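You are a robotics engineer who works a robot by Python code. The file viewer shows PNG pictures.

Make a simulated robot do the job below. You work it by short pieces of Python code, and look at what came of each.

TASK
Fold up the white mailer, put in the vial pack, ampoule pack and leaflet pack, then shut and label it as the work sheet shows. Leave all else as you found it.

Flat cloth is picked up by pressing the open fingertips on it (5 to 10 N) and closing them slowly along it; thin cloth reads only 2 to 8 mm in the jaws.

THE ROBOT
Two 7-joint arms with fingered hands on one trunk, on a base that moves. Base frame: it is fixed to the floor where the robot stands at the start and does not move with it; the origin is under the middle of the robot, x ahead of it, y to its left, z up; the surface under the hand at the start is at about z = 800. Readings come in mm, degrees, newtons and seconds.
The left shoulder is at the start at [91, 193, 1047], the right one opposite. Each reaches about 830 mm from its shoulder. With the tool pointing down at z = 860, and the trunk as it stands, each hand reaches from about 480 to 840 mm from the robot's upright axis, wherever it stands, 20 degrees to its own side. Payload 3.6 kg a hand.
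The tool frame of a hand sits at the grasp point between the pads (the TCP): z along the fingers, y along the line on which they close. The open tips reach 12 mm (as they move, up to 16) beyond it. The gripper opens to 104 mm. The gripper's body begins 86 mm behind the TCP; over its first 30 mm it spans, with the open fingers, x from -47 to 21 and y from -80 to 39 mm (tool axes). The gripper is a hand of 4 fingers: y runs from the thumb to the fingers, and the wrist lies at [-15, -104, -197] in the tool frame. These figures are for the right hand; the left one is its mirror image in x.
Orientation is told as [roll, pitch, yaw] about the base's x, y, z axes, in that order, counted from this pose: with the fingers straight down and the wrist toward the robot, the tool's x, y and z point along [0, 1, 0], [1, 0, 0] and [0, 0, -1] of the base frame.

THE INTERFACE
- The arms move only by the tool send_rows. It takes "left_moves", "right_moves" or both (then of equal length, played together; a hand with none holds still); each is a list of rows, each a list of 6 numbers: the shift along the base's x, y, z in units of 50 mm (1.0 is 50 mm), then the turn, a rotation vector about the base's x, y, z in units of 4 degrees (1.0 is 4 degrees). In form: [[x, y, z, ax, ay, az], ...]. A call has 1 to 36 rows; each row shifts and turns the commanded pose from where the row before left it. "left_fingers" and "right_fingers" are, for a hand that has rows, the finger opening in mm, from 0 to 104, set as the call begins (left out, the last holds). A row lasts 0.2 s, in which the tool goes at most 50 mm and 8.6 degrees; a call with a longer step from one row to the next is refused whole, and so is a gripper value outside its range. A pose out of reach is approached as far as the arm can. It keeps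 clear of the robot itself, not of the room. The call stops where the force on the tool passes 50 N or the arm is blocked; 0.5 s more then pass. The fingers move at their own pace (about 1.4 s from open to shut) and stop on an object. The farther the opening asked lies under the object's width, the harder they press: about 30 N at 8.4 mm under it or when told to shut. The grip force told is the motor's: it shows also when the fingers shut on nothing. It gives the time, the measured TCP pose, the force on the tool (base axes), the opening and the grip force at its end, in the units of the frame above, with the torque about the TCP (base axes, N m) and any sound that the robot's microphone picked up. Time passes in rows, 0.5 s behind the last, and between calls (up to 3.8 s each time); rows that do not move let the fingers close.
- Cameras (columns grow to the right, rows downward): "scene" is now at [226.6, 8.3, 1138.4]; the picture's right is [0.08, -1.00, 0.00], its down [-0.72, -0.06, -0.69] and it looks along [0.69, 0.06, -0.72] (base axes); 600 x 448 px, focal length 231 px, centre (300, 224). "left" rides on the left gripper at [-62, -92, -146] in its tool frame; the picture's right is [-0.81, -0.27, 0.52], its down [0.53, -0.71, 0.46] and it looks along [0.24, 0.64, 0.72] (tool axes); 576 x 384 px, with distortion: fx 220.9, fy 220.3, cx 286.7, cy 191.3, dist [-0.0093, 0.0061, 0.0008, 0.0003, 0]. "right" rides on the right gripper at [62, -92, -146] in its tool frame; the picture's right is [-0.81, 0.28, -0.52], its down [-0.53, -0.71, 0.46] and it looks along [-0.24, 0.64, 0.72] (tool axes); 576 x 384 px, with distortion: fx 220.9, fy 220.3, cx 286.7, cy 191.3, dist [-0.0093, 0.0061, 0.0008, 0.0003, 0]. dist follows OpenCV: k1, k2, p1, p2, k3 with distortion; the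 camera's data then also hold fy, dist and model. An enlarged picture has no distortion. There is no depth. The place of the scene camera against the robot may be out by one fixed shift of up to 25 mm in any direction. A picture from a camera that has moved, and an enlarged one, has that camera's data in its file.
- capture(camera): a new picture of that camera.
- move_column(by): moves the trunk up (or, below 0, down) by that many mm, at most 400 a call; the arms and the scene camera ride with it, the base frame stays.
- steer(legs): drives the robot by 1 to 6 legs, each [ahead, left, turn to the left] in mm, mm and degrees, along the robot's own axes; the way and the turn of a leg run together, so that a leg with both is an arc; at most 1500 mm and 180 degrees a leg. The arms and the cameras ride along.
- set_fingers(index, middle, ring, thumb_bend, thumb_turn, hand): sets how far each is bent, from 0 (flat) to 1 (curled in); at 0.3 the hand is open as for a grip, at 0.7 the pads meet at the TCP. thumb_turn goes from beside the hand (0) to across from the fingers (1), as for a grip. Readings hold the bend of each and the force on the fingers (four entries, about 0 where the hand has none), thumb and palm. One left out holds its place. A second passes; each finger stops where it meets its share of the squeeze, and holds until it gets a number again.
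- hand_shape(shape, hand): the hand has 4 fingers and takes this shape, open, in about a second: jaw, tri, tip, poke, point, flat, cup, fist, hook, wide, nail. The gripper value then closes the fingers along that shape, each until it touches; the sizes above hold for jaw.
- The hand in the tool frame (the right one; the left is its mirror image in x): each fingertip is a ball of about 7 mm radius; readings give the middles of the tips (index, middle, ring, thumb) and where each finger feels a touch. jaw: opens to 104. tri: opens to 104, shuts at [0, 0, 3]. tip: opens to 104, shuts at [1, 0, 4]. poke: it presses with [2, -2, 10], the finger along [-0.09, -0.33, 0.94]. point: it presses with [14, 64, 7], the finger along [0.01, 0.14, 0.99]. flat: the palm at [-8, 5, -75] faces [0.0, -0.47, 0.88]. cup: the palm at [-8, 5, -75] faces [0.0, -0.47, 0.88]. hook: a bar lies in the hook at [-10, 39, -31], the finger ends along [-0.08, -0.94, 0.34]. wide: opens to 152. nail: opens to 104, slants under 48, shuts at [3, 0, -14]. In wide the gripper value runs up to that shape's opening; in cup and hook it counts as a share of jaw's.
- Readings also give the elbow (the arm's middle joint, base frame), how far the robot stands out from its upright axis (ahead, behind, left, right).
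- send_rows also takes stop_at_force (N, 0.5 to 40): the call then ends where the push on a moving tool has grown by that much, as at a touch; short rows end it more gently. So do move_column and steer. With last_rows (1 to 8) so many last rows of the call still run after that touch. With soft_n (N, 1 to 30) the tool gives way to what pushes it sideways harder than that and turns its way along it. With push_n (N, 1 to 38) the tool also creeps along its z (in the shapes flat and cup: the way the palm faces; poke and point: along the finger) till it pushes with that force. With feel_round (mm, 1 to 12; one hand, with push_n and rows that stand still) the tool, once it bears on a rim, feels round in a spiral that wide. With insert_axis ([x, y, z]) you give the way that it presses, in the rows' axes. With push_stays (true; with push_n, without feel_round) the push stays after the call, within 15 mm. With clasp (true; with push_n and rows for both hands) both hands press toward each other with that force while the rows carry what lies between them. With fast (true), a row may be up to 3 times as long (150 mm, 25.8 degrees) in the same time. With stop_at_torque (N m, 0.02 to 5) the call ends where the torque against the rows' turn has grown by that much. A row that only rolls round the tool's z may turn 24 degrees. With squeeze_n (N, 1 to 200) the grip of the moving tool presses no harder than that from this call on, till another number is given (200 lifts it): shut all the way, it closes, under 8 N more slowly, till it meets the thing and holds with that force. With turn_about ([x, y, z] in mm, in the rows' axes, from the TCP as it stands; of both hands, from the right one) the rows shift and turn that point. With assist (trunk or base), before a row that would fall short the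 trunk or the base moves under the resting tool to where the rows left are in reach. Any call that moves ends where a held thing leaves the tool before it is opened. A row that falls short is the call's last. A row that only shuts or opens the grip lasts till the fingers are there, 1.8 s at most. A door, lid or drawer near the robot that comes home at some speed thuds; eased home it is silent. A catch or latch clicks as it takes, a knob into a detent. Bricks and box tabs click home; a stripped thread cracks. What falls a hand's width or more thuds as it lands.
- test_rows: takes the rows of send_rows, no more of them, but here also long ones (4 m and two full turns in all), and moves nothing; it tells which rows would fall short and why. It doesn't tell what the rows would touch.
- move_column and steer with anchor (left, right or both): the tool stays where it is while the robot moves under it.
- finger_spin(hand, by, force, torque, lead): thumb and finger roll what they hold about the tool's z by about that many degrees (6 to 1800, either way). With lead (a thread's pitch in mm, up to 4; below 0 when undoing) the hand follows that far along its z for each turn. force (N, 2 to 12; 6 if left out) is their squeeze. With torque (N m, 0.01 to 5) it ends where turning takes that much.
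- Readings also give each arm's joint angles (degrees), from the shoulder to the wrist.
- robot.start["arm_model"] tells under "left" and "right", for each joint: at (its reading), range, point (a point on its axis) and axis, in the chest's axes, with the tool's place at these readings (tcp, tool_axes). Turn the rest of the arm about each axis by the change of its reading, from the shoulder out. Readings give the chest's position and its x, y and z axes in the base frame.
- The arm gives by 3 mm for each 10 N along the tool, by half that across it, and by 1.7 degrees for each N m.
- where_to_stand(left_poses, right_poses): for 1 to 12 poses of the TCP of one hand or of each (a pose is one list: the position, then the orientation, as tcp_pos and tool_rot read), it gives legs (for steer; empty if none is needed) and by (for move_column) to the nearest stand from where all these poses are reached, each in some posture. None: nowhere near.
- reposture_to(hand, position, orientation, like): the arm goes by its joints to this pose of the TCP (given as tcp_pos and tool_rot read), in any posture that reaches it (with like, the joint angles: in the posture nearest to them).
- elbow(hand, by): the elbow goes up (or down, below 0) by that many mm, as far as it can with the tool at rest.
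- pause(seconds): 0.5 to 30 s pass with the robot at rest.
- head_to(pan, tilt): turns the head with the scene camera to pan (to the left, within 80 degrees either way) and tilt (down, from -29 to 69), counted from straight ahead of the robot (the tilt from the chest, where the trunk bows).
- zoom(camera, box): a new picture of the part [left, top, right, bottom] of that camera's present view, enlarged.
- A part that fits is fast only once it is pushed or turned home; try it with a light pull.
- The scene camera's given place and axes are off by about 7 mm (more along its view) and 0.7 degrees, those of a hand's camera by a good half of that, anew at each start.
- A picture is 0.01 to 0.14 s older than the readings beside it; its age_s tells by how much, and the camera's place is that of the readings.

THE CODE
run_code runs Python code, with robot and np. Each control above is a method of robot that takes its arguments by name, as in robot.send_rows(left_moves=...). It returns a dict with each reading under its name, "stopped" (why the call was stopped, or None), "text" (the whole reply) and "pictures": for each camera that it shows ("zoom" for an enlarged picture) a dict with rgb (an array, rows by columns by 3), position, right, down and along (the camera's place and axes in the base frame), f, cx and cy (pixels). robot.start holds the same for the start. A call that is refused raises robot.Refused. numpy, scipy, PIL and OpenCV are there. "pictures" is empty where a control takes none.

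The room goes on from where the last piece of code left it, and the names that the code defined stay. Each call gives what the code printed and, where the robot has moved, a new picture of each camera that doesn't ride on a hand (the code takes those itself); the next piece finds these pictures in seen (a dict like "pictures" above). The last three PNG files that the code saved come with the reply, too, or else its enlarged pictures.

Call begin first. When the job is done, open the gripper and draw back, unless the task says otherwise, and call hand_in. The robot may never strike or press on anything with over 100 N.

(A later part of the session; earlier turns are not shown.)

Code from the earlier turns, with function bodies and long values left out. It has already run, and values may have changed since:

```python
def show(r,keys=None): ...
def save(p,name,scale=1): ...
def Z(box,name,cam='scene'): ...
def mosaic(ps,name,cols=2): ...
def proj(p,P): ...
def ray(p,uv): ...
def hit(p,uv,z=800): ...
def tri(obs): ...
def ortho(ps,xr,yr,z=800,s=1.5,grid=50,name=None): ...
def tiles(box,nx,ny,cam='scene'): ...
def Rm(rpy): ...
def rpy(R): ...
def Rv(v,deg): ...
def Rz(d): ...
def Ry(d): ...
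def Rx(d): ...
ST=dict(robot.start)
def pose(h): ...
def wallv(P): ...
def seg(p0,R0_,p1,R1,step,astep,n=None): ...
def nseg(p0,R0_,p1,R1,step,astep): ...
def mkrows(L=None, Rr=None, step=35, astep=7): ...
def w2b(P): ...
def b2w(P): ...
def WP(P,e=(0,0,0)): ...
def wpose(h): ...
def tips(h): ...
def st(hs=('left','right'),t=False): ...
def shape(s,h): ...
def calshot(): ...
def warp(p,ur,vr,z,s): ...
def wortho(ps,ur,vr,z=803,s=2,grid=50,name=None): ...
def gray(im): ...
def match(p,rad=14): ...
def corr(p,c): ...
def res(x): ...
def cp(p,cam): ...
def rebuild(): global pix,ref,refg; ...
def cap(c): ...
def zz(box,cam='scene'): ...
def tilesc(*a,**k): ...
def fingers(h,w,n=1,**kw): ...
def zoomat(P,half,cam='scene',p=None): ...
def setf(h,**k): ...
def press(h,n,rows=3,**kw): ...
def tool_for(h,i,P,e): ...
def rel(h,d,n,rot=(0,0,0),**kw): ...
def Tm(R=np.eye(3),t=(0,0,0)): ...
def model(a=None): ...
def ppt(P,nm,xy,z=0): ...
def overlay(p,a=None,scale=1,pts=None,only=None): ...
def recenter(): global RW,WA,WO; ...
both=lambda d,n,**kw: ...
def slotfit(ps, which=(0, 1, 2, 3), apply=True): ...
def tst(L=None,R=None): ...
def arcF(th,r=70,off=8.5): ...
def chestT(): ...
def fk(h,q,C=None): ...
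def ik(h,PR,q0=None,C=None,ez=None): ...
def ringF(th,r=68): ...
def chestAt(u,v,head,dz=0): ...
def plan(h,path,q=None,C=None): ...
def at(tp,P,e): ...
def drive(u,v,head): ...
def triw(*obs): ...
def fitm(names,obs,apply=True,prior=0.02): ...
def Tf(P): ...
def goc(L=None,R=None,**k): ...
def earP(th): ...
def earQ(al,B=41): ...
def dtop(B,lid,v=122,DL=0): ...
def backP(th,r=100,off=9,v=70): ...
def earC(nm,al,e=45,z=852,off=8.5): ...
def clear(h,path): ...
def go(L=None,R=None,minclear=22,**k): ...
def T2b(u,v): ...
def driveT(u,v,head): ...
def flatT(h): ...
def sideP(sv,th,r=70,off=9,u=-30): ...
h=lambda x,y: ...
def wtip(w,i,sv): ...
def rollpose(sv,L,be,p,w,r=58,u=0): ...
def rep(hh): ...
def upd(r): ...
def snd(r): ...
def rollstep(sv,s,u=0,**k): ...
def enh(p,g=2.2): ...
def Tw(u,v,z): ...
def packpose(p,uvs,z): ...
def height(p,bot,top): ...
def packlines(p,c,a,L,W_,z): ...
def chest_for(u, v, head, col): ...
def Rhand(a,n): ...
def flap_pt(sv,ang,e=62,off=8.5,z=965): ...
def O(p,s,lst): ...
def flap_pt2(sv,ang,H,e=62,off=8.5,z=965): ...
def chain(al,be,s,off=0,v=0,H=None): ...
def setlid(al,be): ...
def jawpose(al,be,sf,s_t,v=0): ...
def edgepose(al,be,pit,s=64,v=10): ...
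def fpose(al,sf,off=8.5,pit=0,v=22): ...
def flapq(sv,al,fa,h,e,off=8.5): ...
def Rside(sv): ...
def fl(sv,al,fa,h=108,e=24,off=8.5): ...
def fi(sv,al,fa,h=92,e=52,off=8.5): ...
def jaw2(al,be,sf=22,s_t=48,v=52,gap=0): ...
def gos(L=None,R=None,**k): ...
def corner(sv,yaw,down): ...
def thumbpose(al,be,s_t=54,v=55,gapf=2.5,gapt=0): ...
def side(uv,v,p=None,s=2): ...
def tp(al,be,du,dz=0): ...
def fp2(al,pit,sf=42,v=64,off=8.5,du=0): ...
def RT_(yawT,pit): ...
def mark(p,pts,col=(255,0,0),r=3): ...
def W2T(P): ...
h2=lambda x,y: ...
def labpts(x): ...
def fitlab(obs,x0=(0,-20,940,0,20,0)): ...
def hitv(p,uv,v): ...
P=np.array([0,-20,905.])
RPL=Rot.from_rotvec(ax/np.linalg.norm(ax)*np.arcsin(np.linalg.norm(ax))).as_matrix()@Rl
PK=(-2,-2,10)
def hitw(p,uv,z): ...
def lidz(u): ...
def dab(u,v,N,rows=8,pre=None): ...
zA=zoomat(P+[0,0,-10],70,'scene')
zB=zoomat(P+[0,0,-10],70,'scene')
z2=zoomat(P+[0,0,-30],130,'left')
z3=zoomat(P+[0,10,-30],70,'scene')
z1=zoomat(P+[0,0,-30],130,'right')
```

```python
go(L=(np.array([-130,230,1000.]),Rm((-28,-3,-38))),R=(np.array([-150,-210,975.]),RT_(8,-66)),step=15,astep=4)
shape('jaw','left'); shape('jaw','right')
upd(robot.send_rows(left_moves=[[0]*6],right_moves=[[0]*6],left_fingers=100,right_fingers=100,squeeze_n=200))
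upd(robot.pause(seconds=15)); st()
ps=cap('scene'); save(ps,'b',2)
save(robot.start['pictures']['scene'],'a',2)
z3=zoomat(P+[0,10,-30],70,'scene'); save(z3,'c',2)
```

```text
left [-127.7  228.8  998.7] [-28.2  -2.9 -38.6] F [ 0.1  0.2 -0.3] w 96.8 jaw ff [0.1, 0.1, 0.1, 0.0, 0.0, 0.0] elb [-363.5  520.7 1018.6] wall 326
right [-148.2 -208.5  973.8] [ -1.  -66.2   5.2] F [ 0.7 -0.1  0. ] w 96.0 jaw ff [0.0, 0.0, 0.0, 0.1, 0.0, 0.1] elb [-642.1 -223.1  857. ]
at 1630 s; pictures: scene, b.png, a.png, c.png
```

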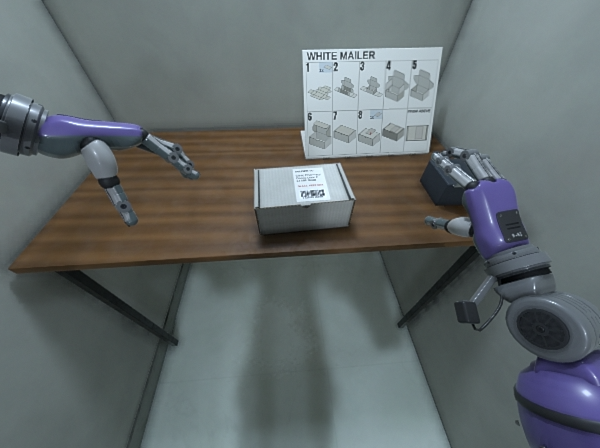

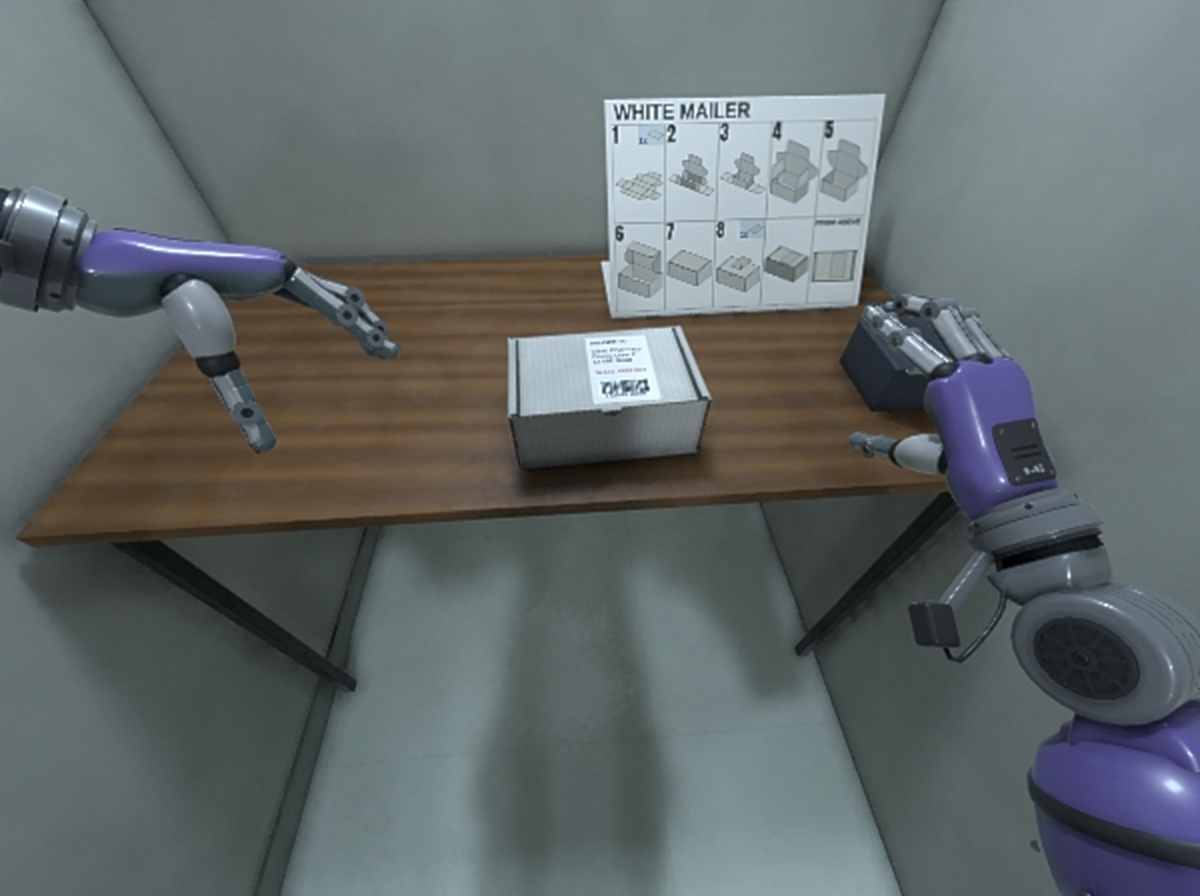

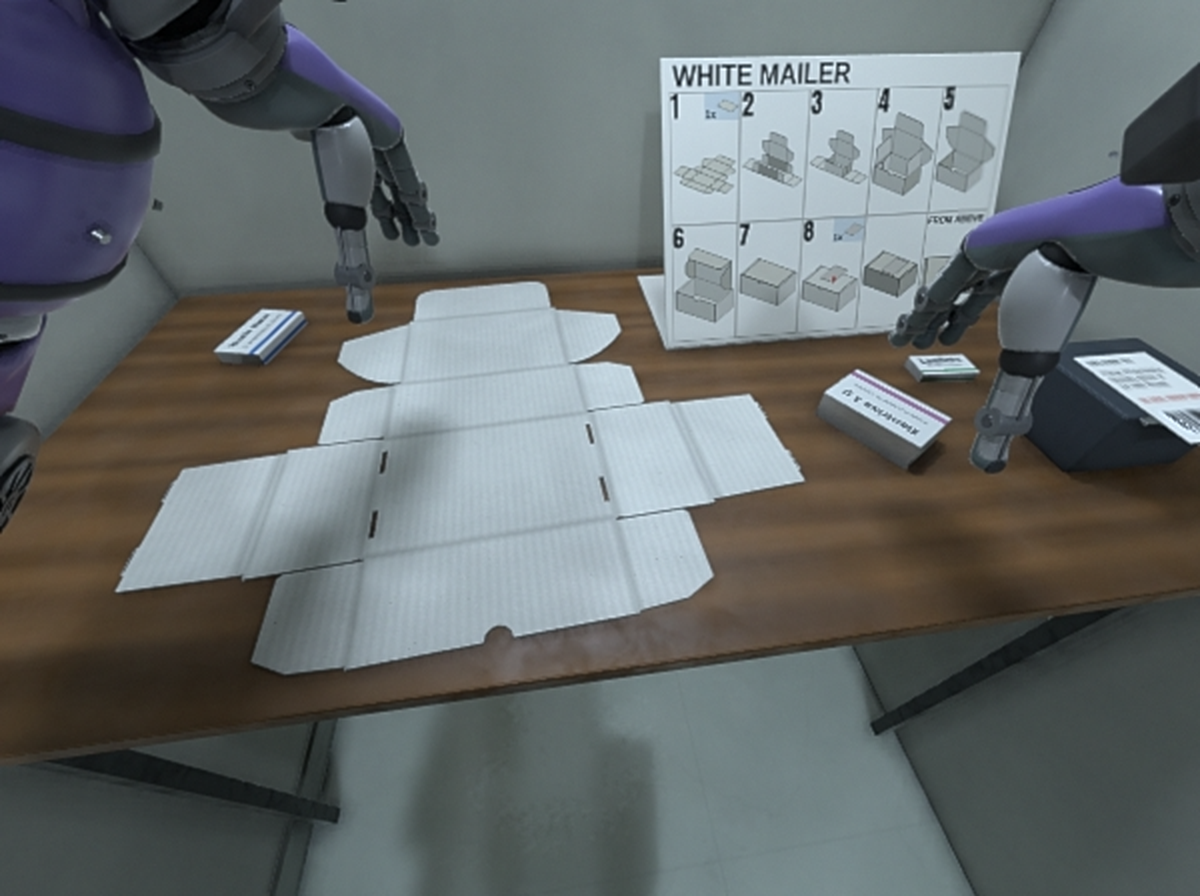

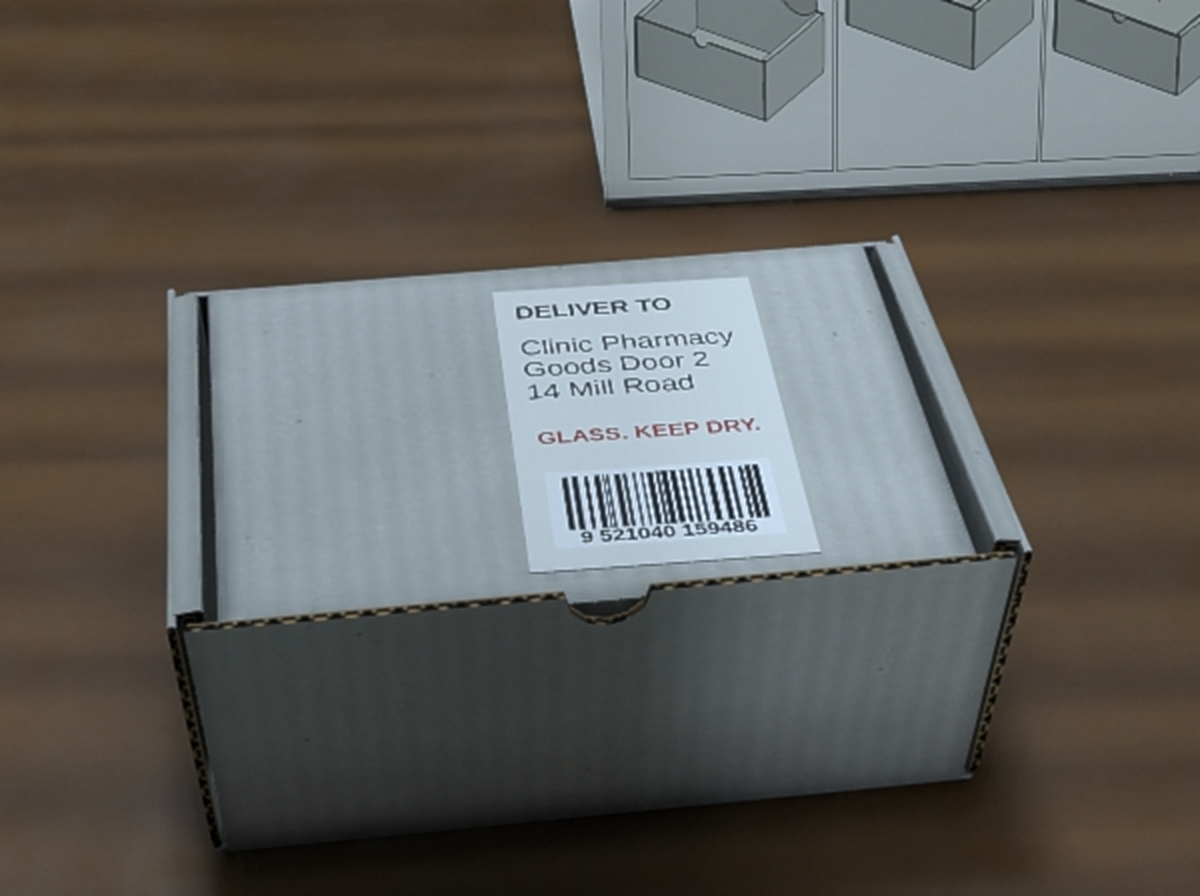

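```python
p0=cp(robot.start['pictures']['scene'],'scene')
for nm,a,b in [('sheet foot',(668,349),(611,317)),('dispenser corner',(1066,471),(872,410))]:
    A=np.array(hit(p0,h2(*a),800.5)).ravel(); B=np.array(hit(ps,h2(*b),800.5)).ravel(); print(nm,A.round(0),B.round(0),np.linalg.norm(A-B).round(1))
```

```text
sheet foot [730. -47. 800.] [732. -48. 800.] 1.9
dispenser corner [ 561. -426.  800.] [ 562. -424.  800.] 2.0
at 1630 s; pictures: none, as the robot has not moved
```

Request:
hand_in()

```text
Handed in.
```

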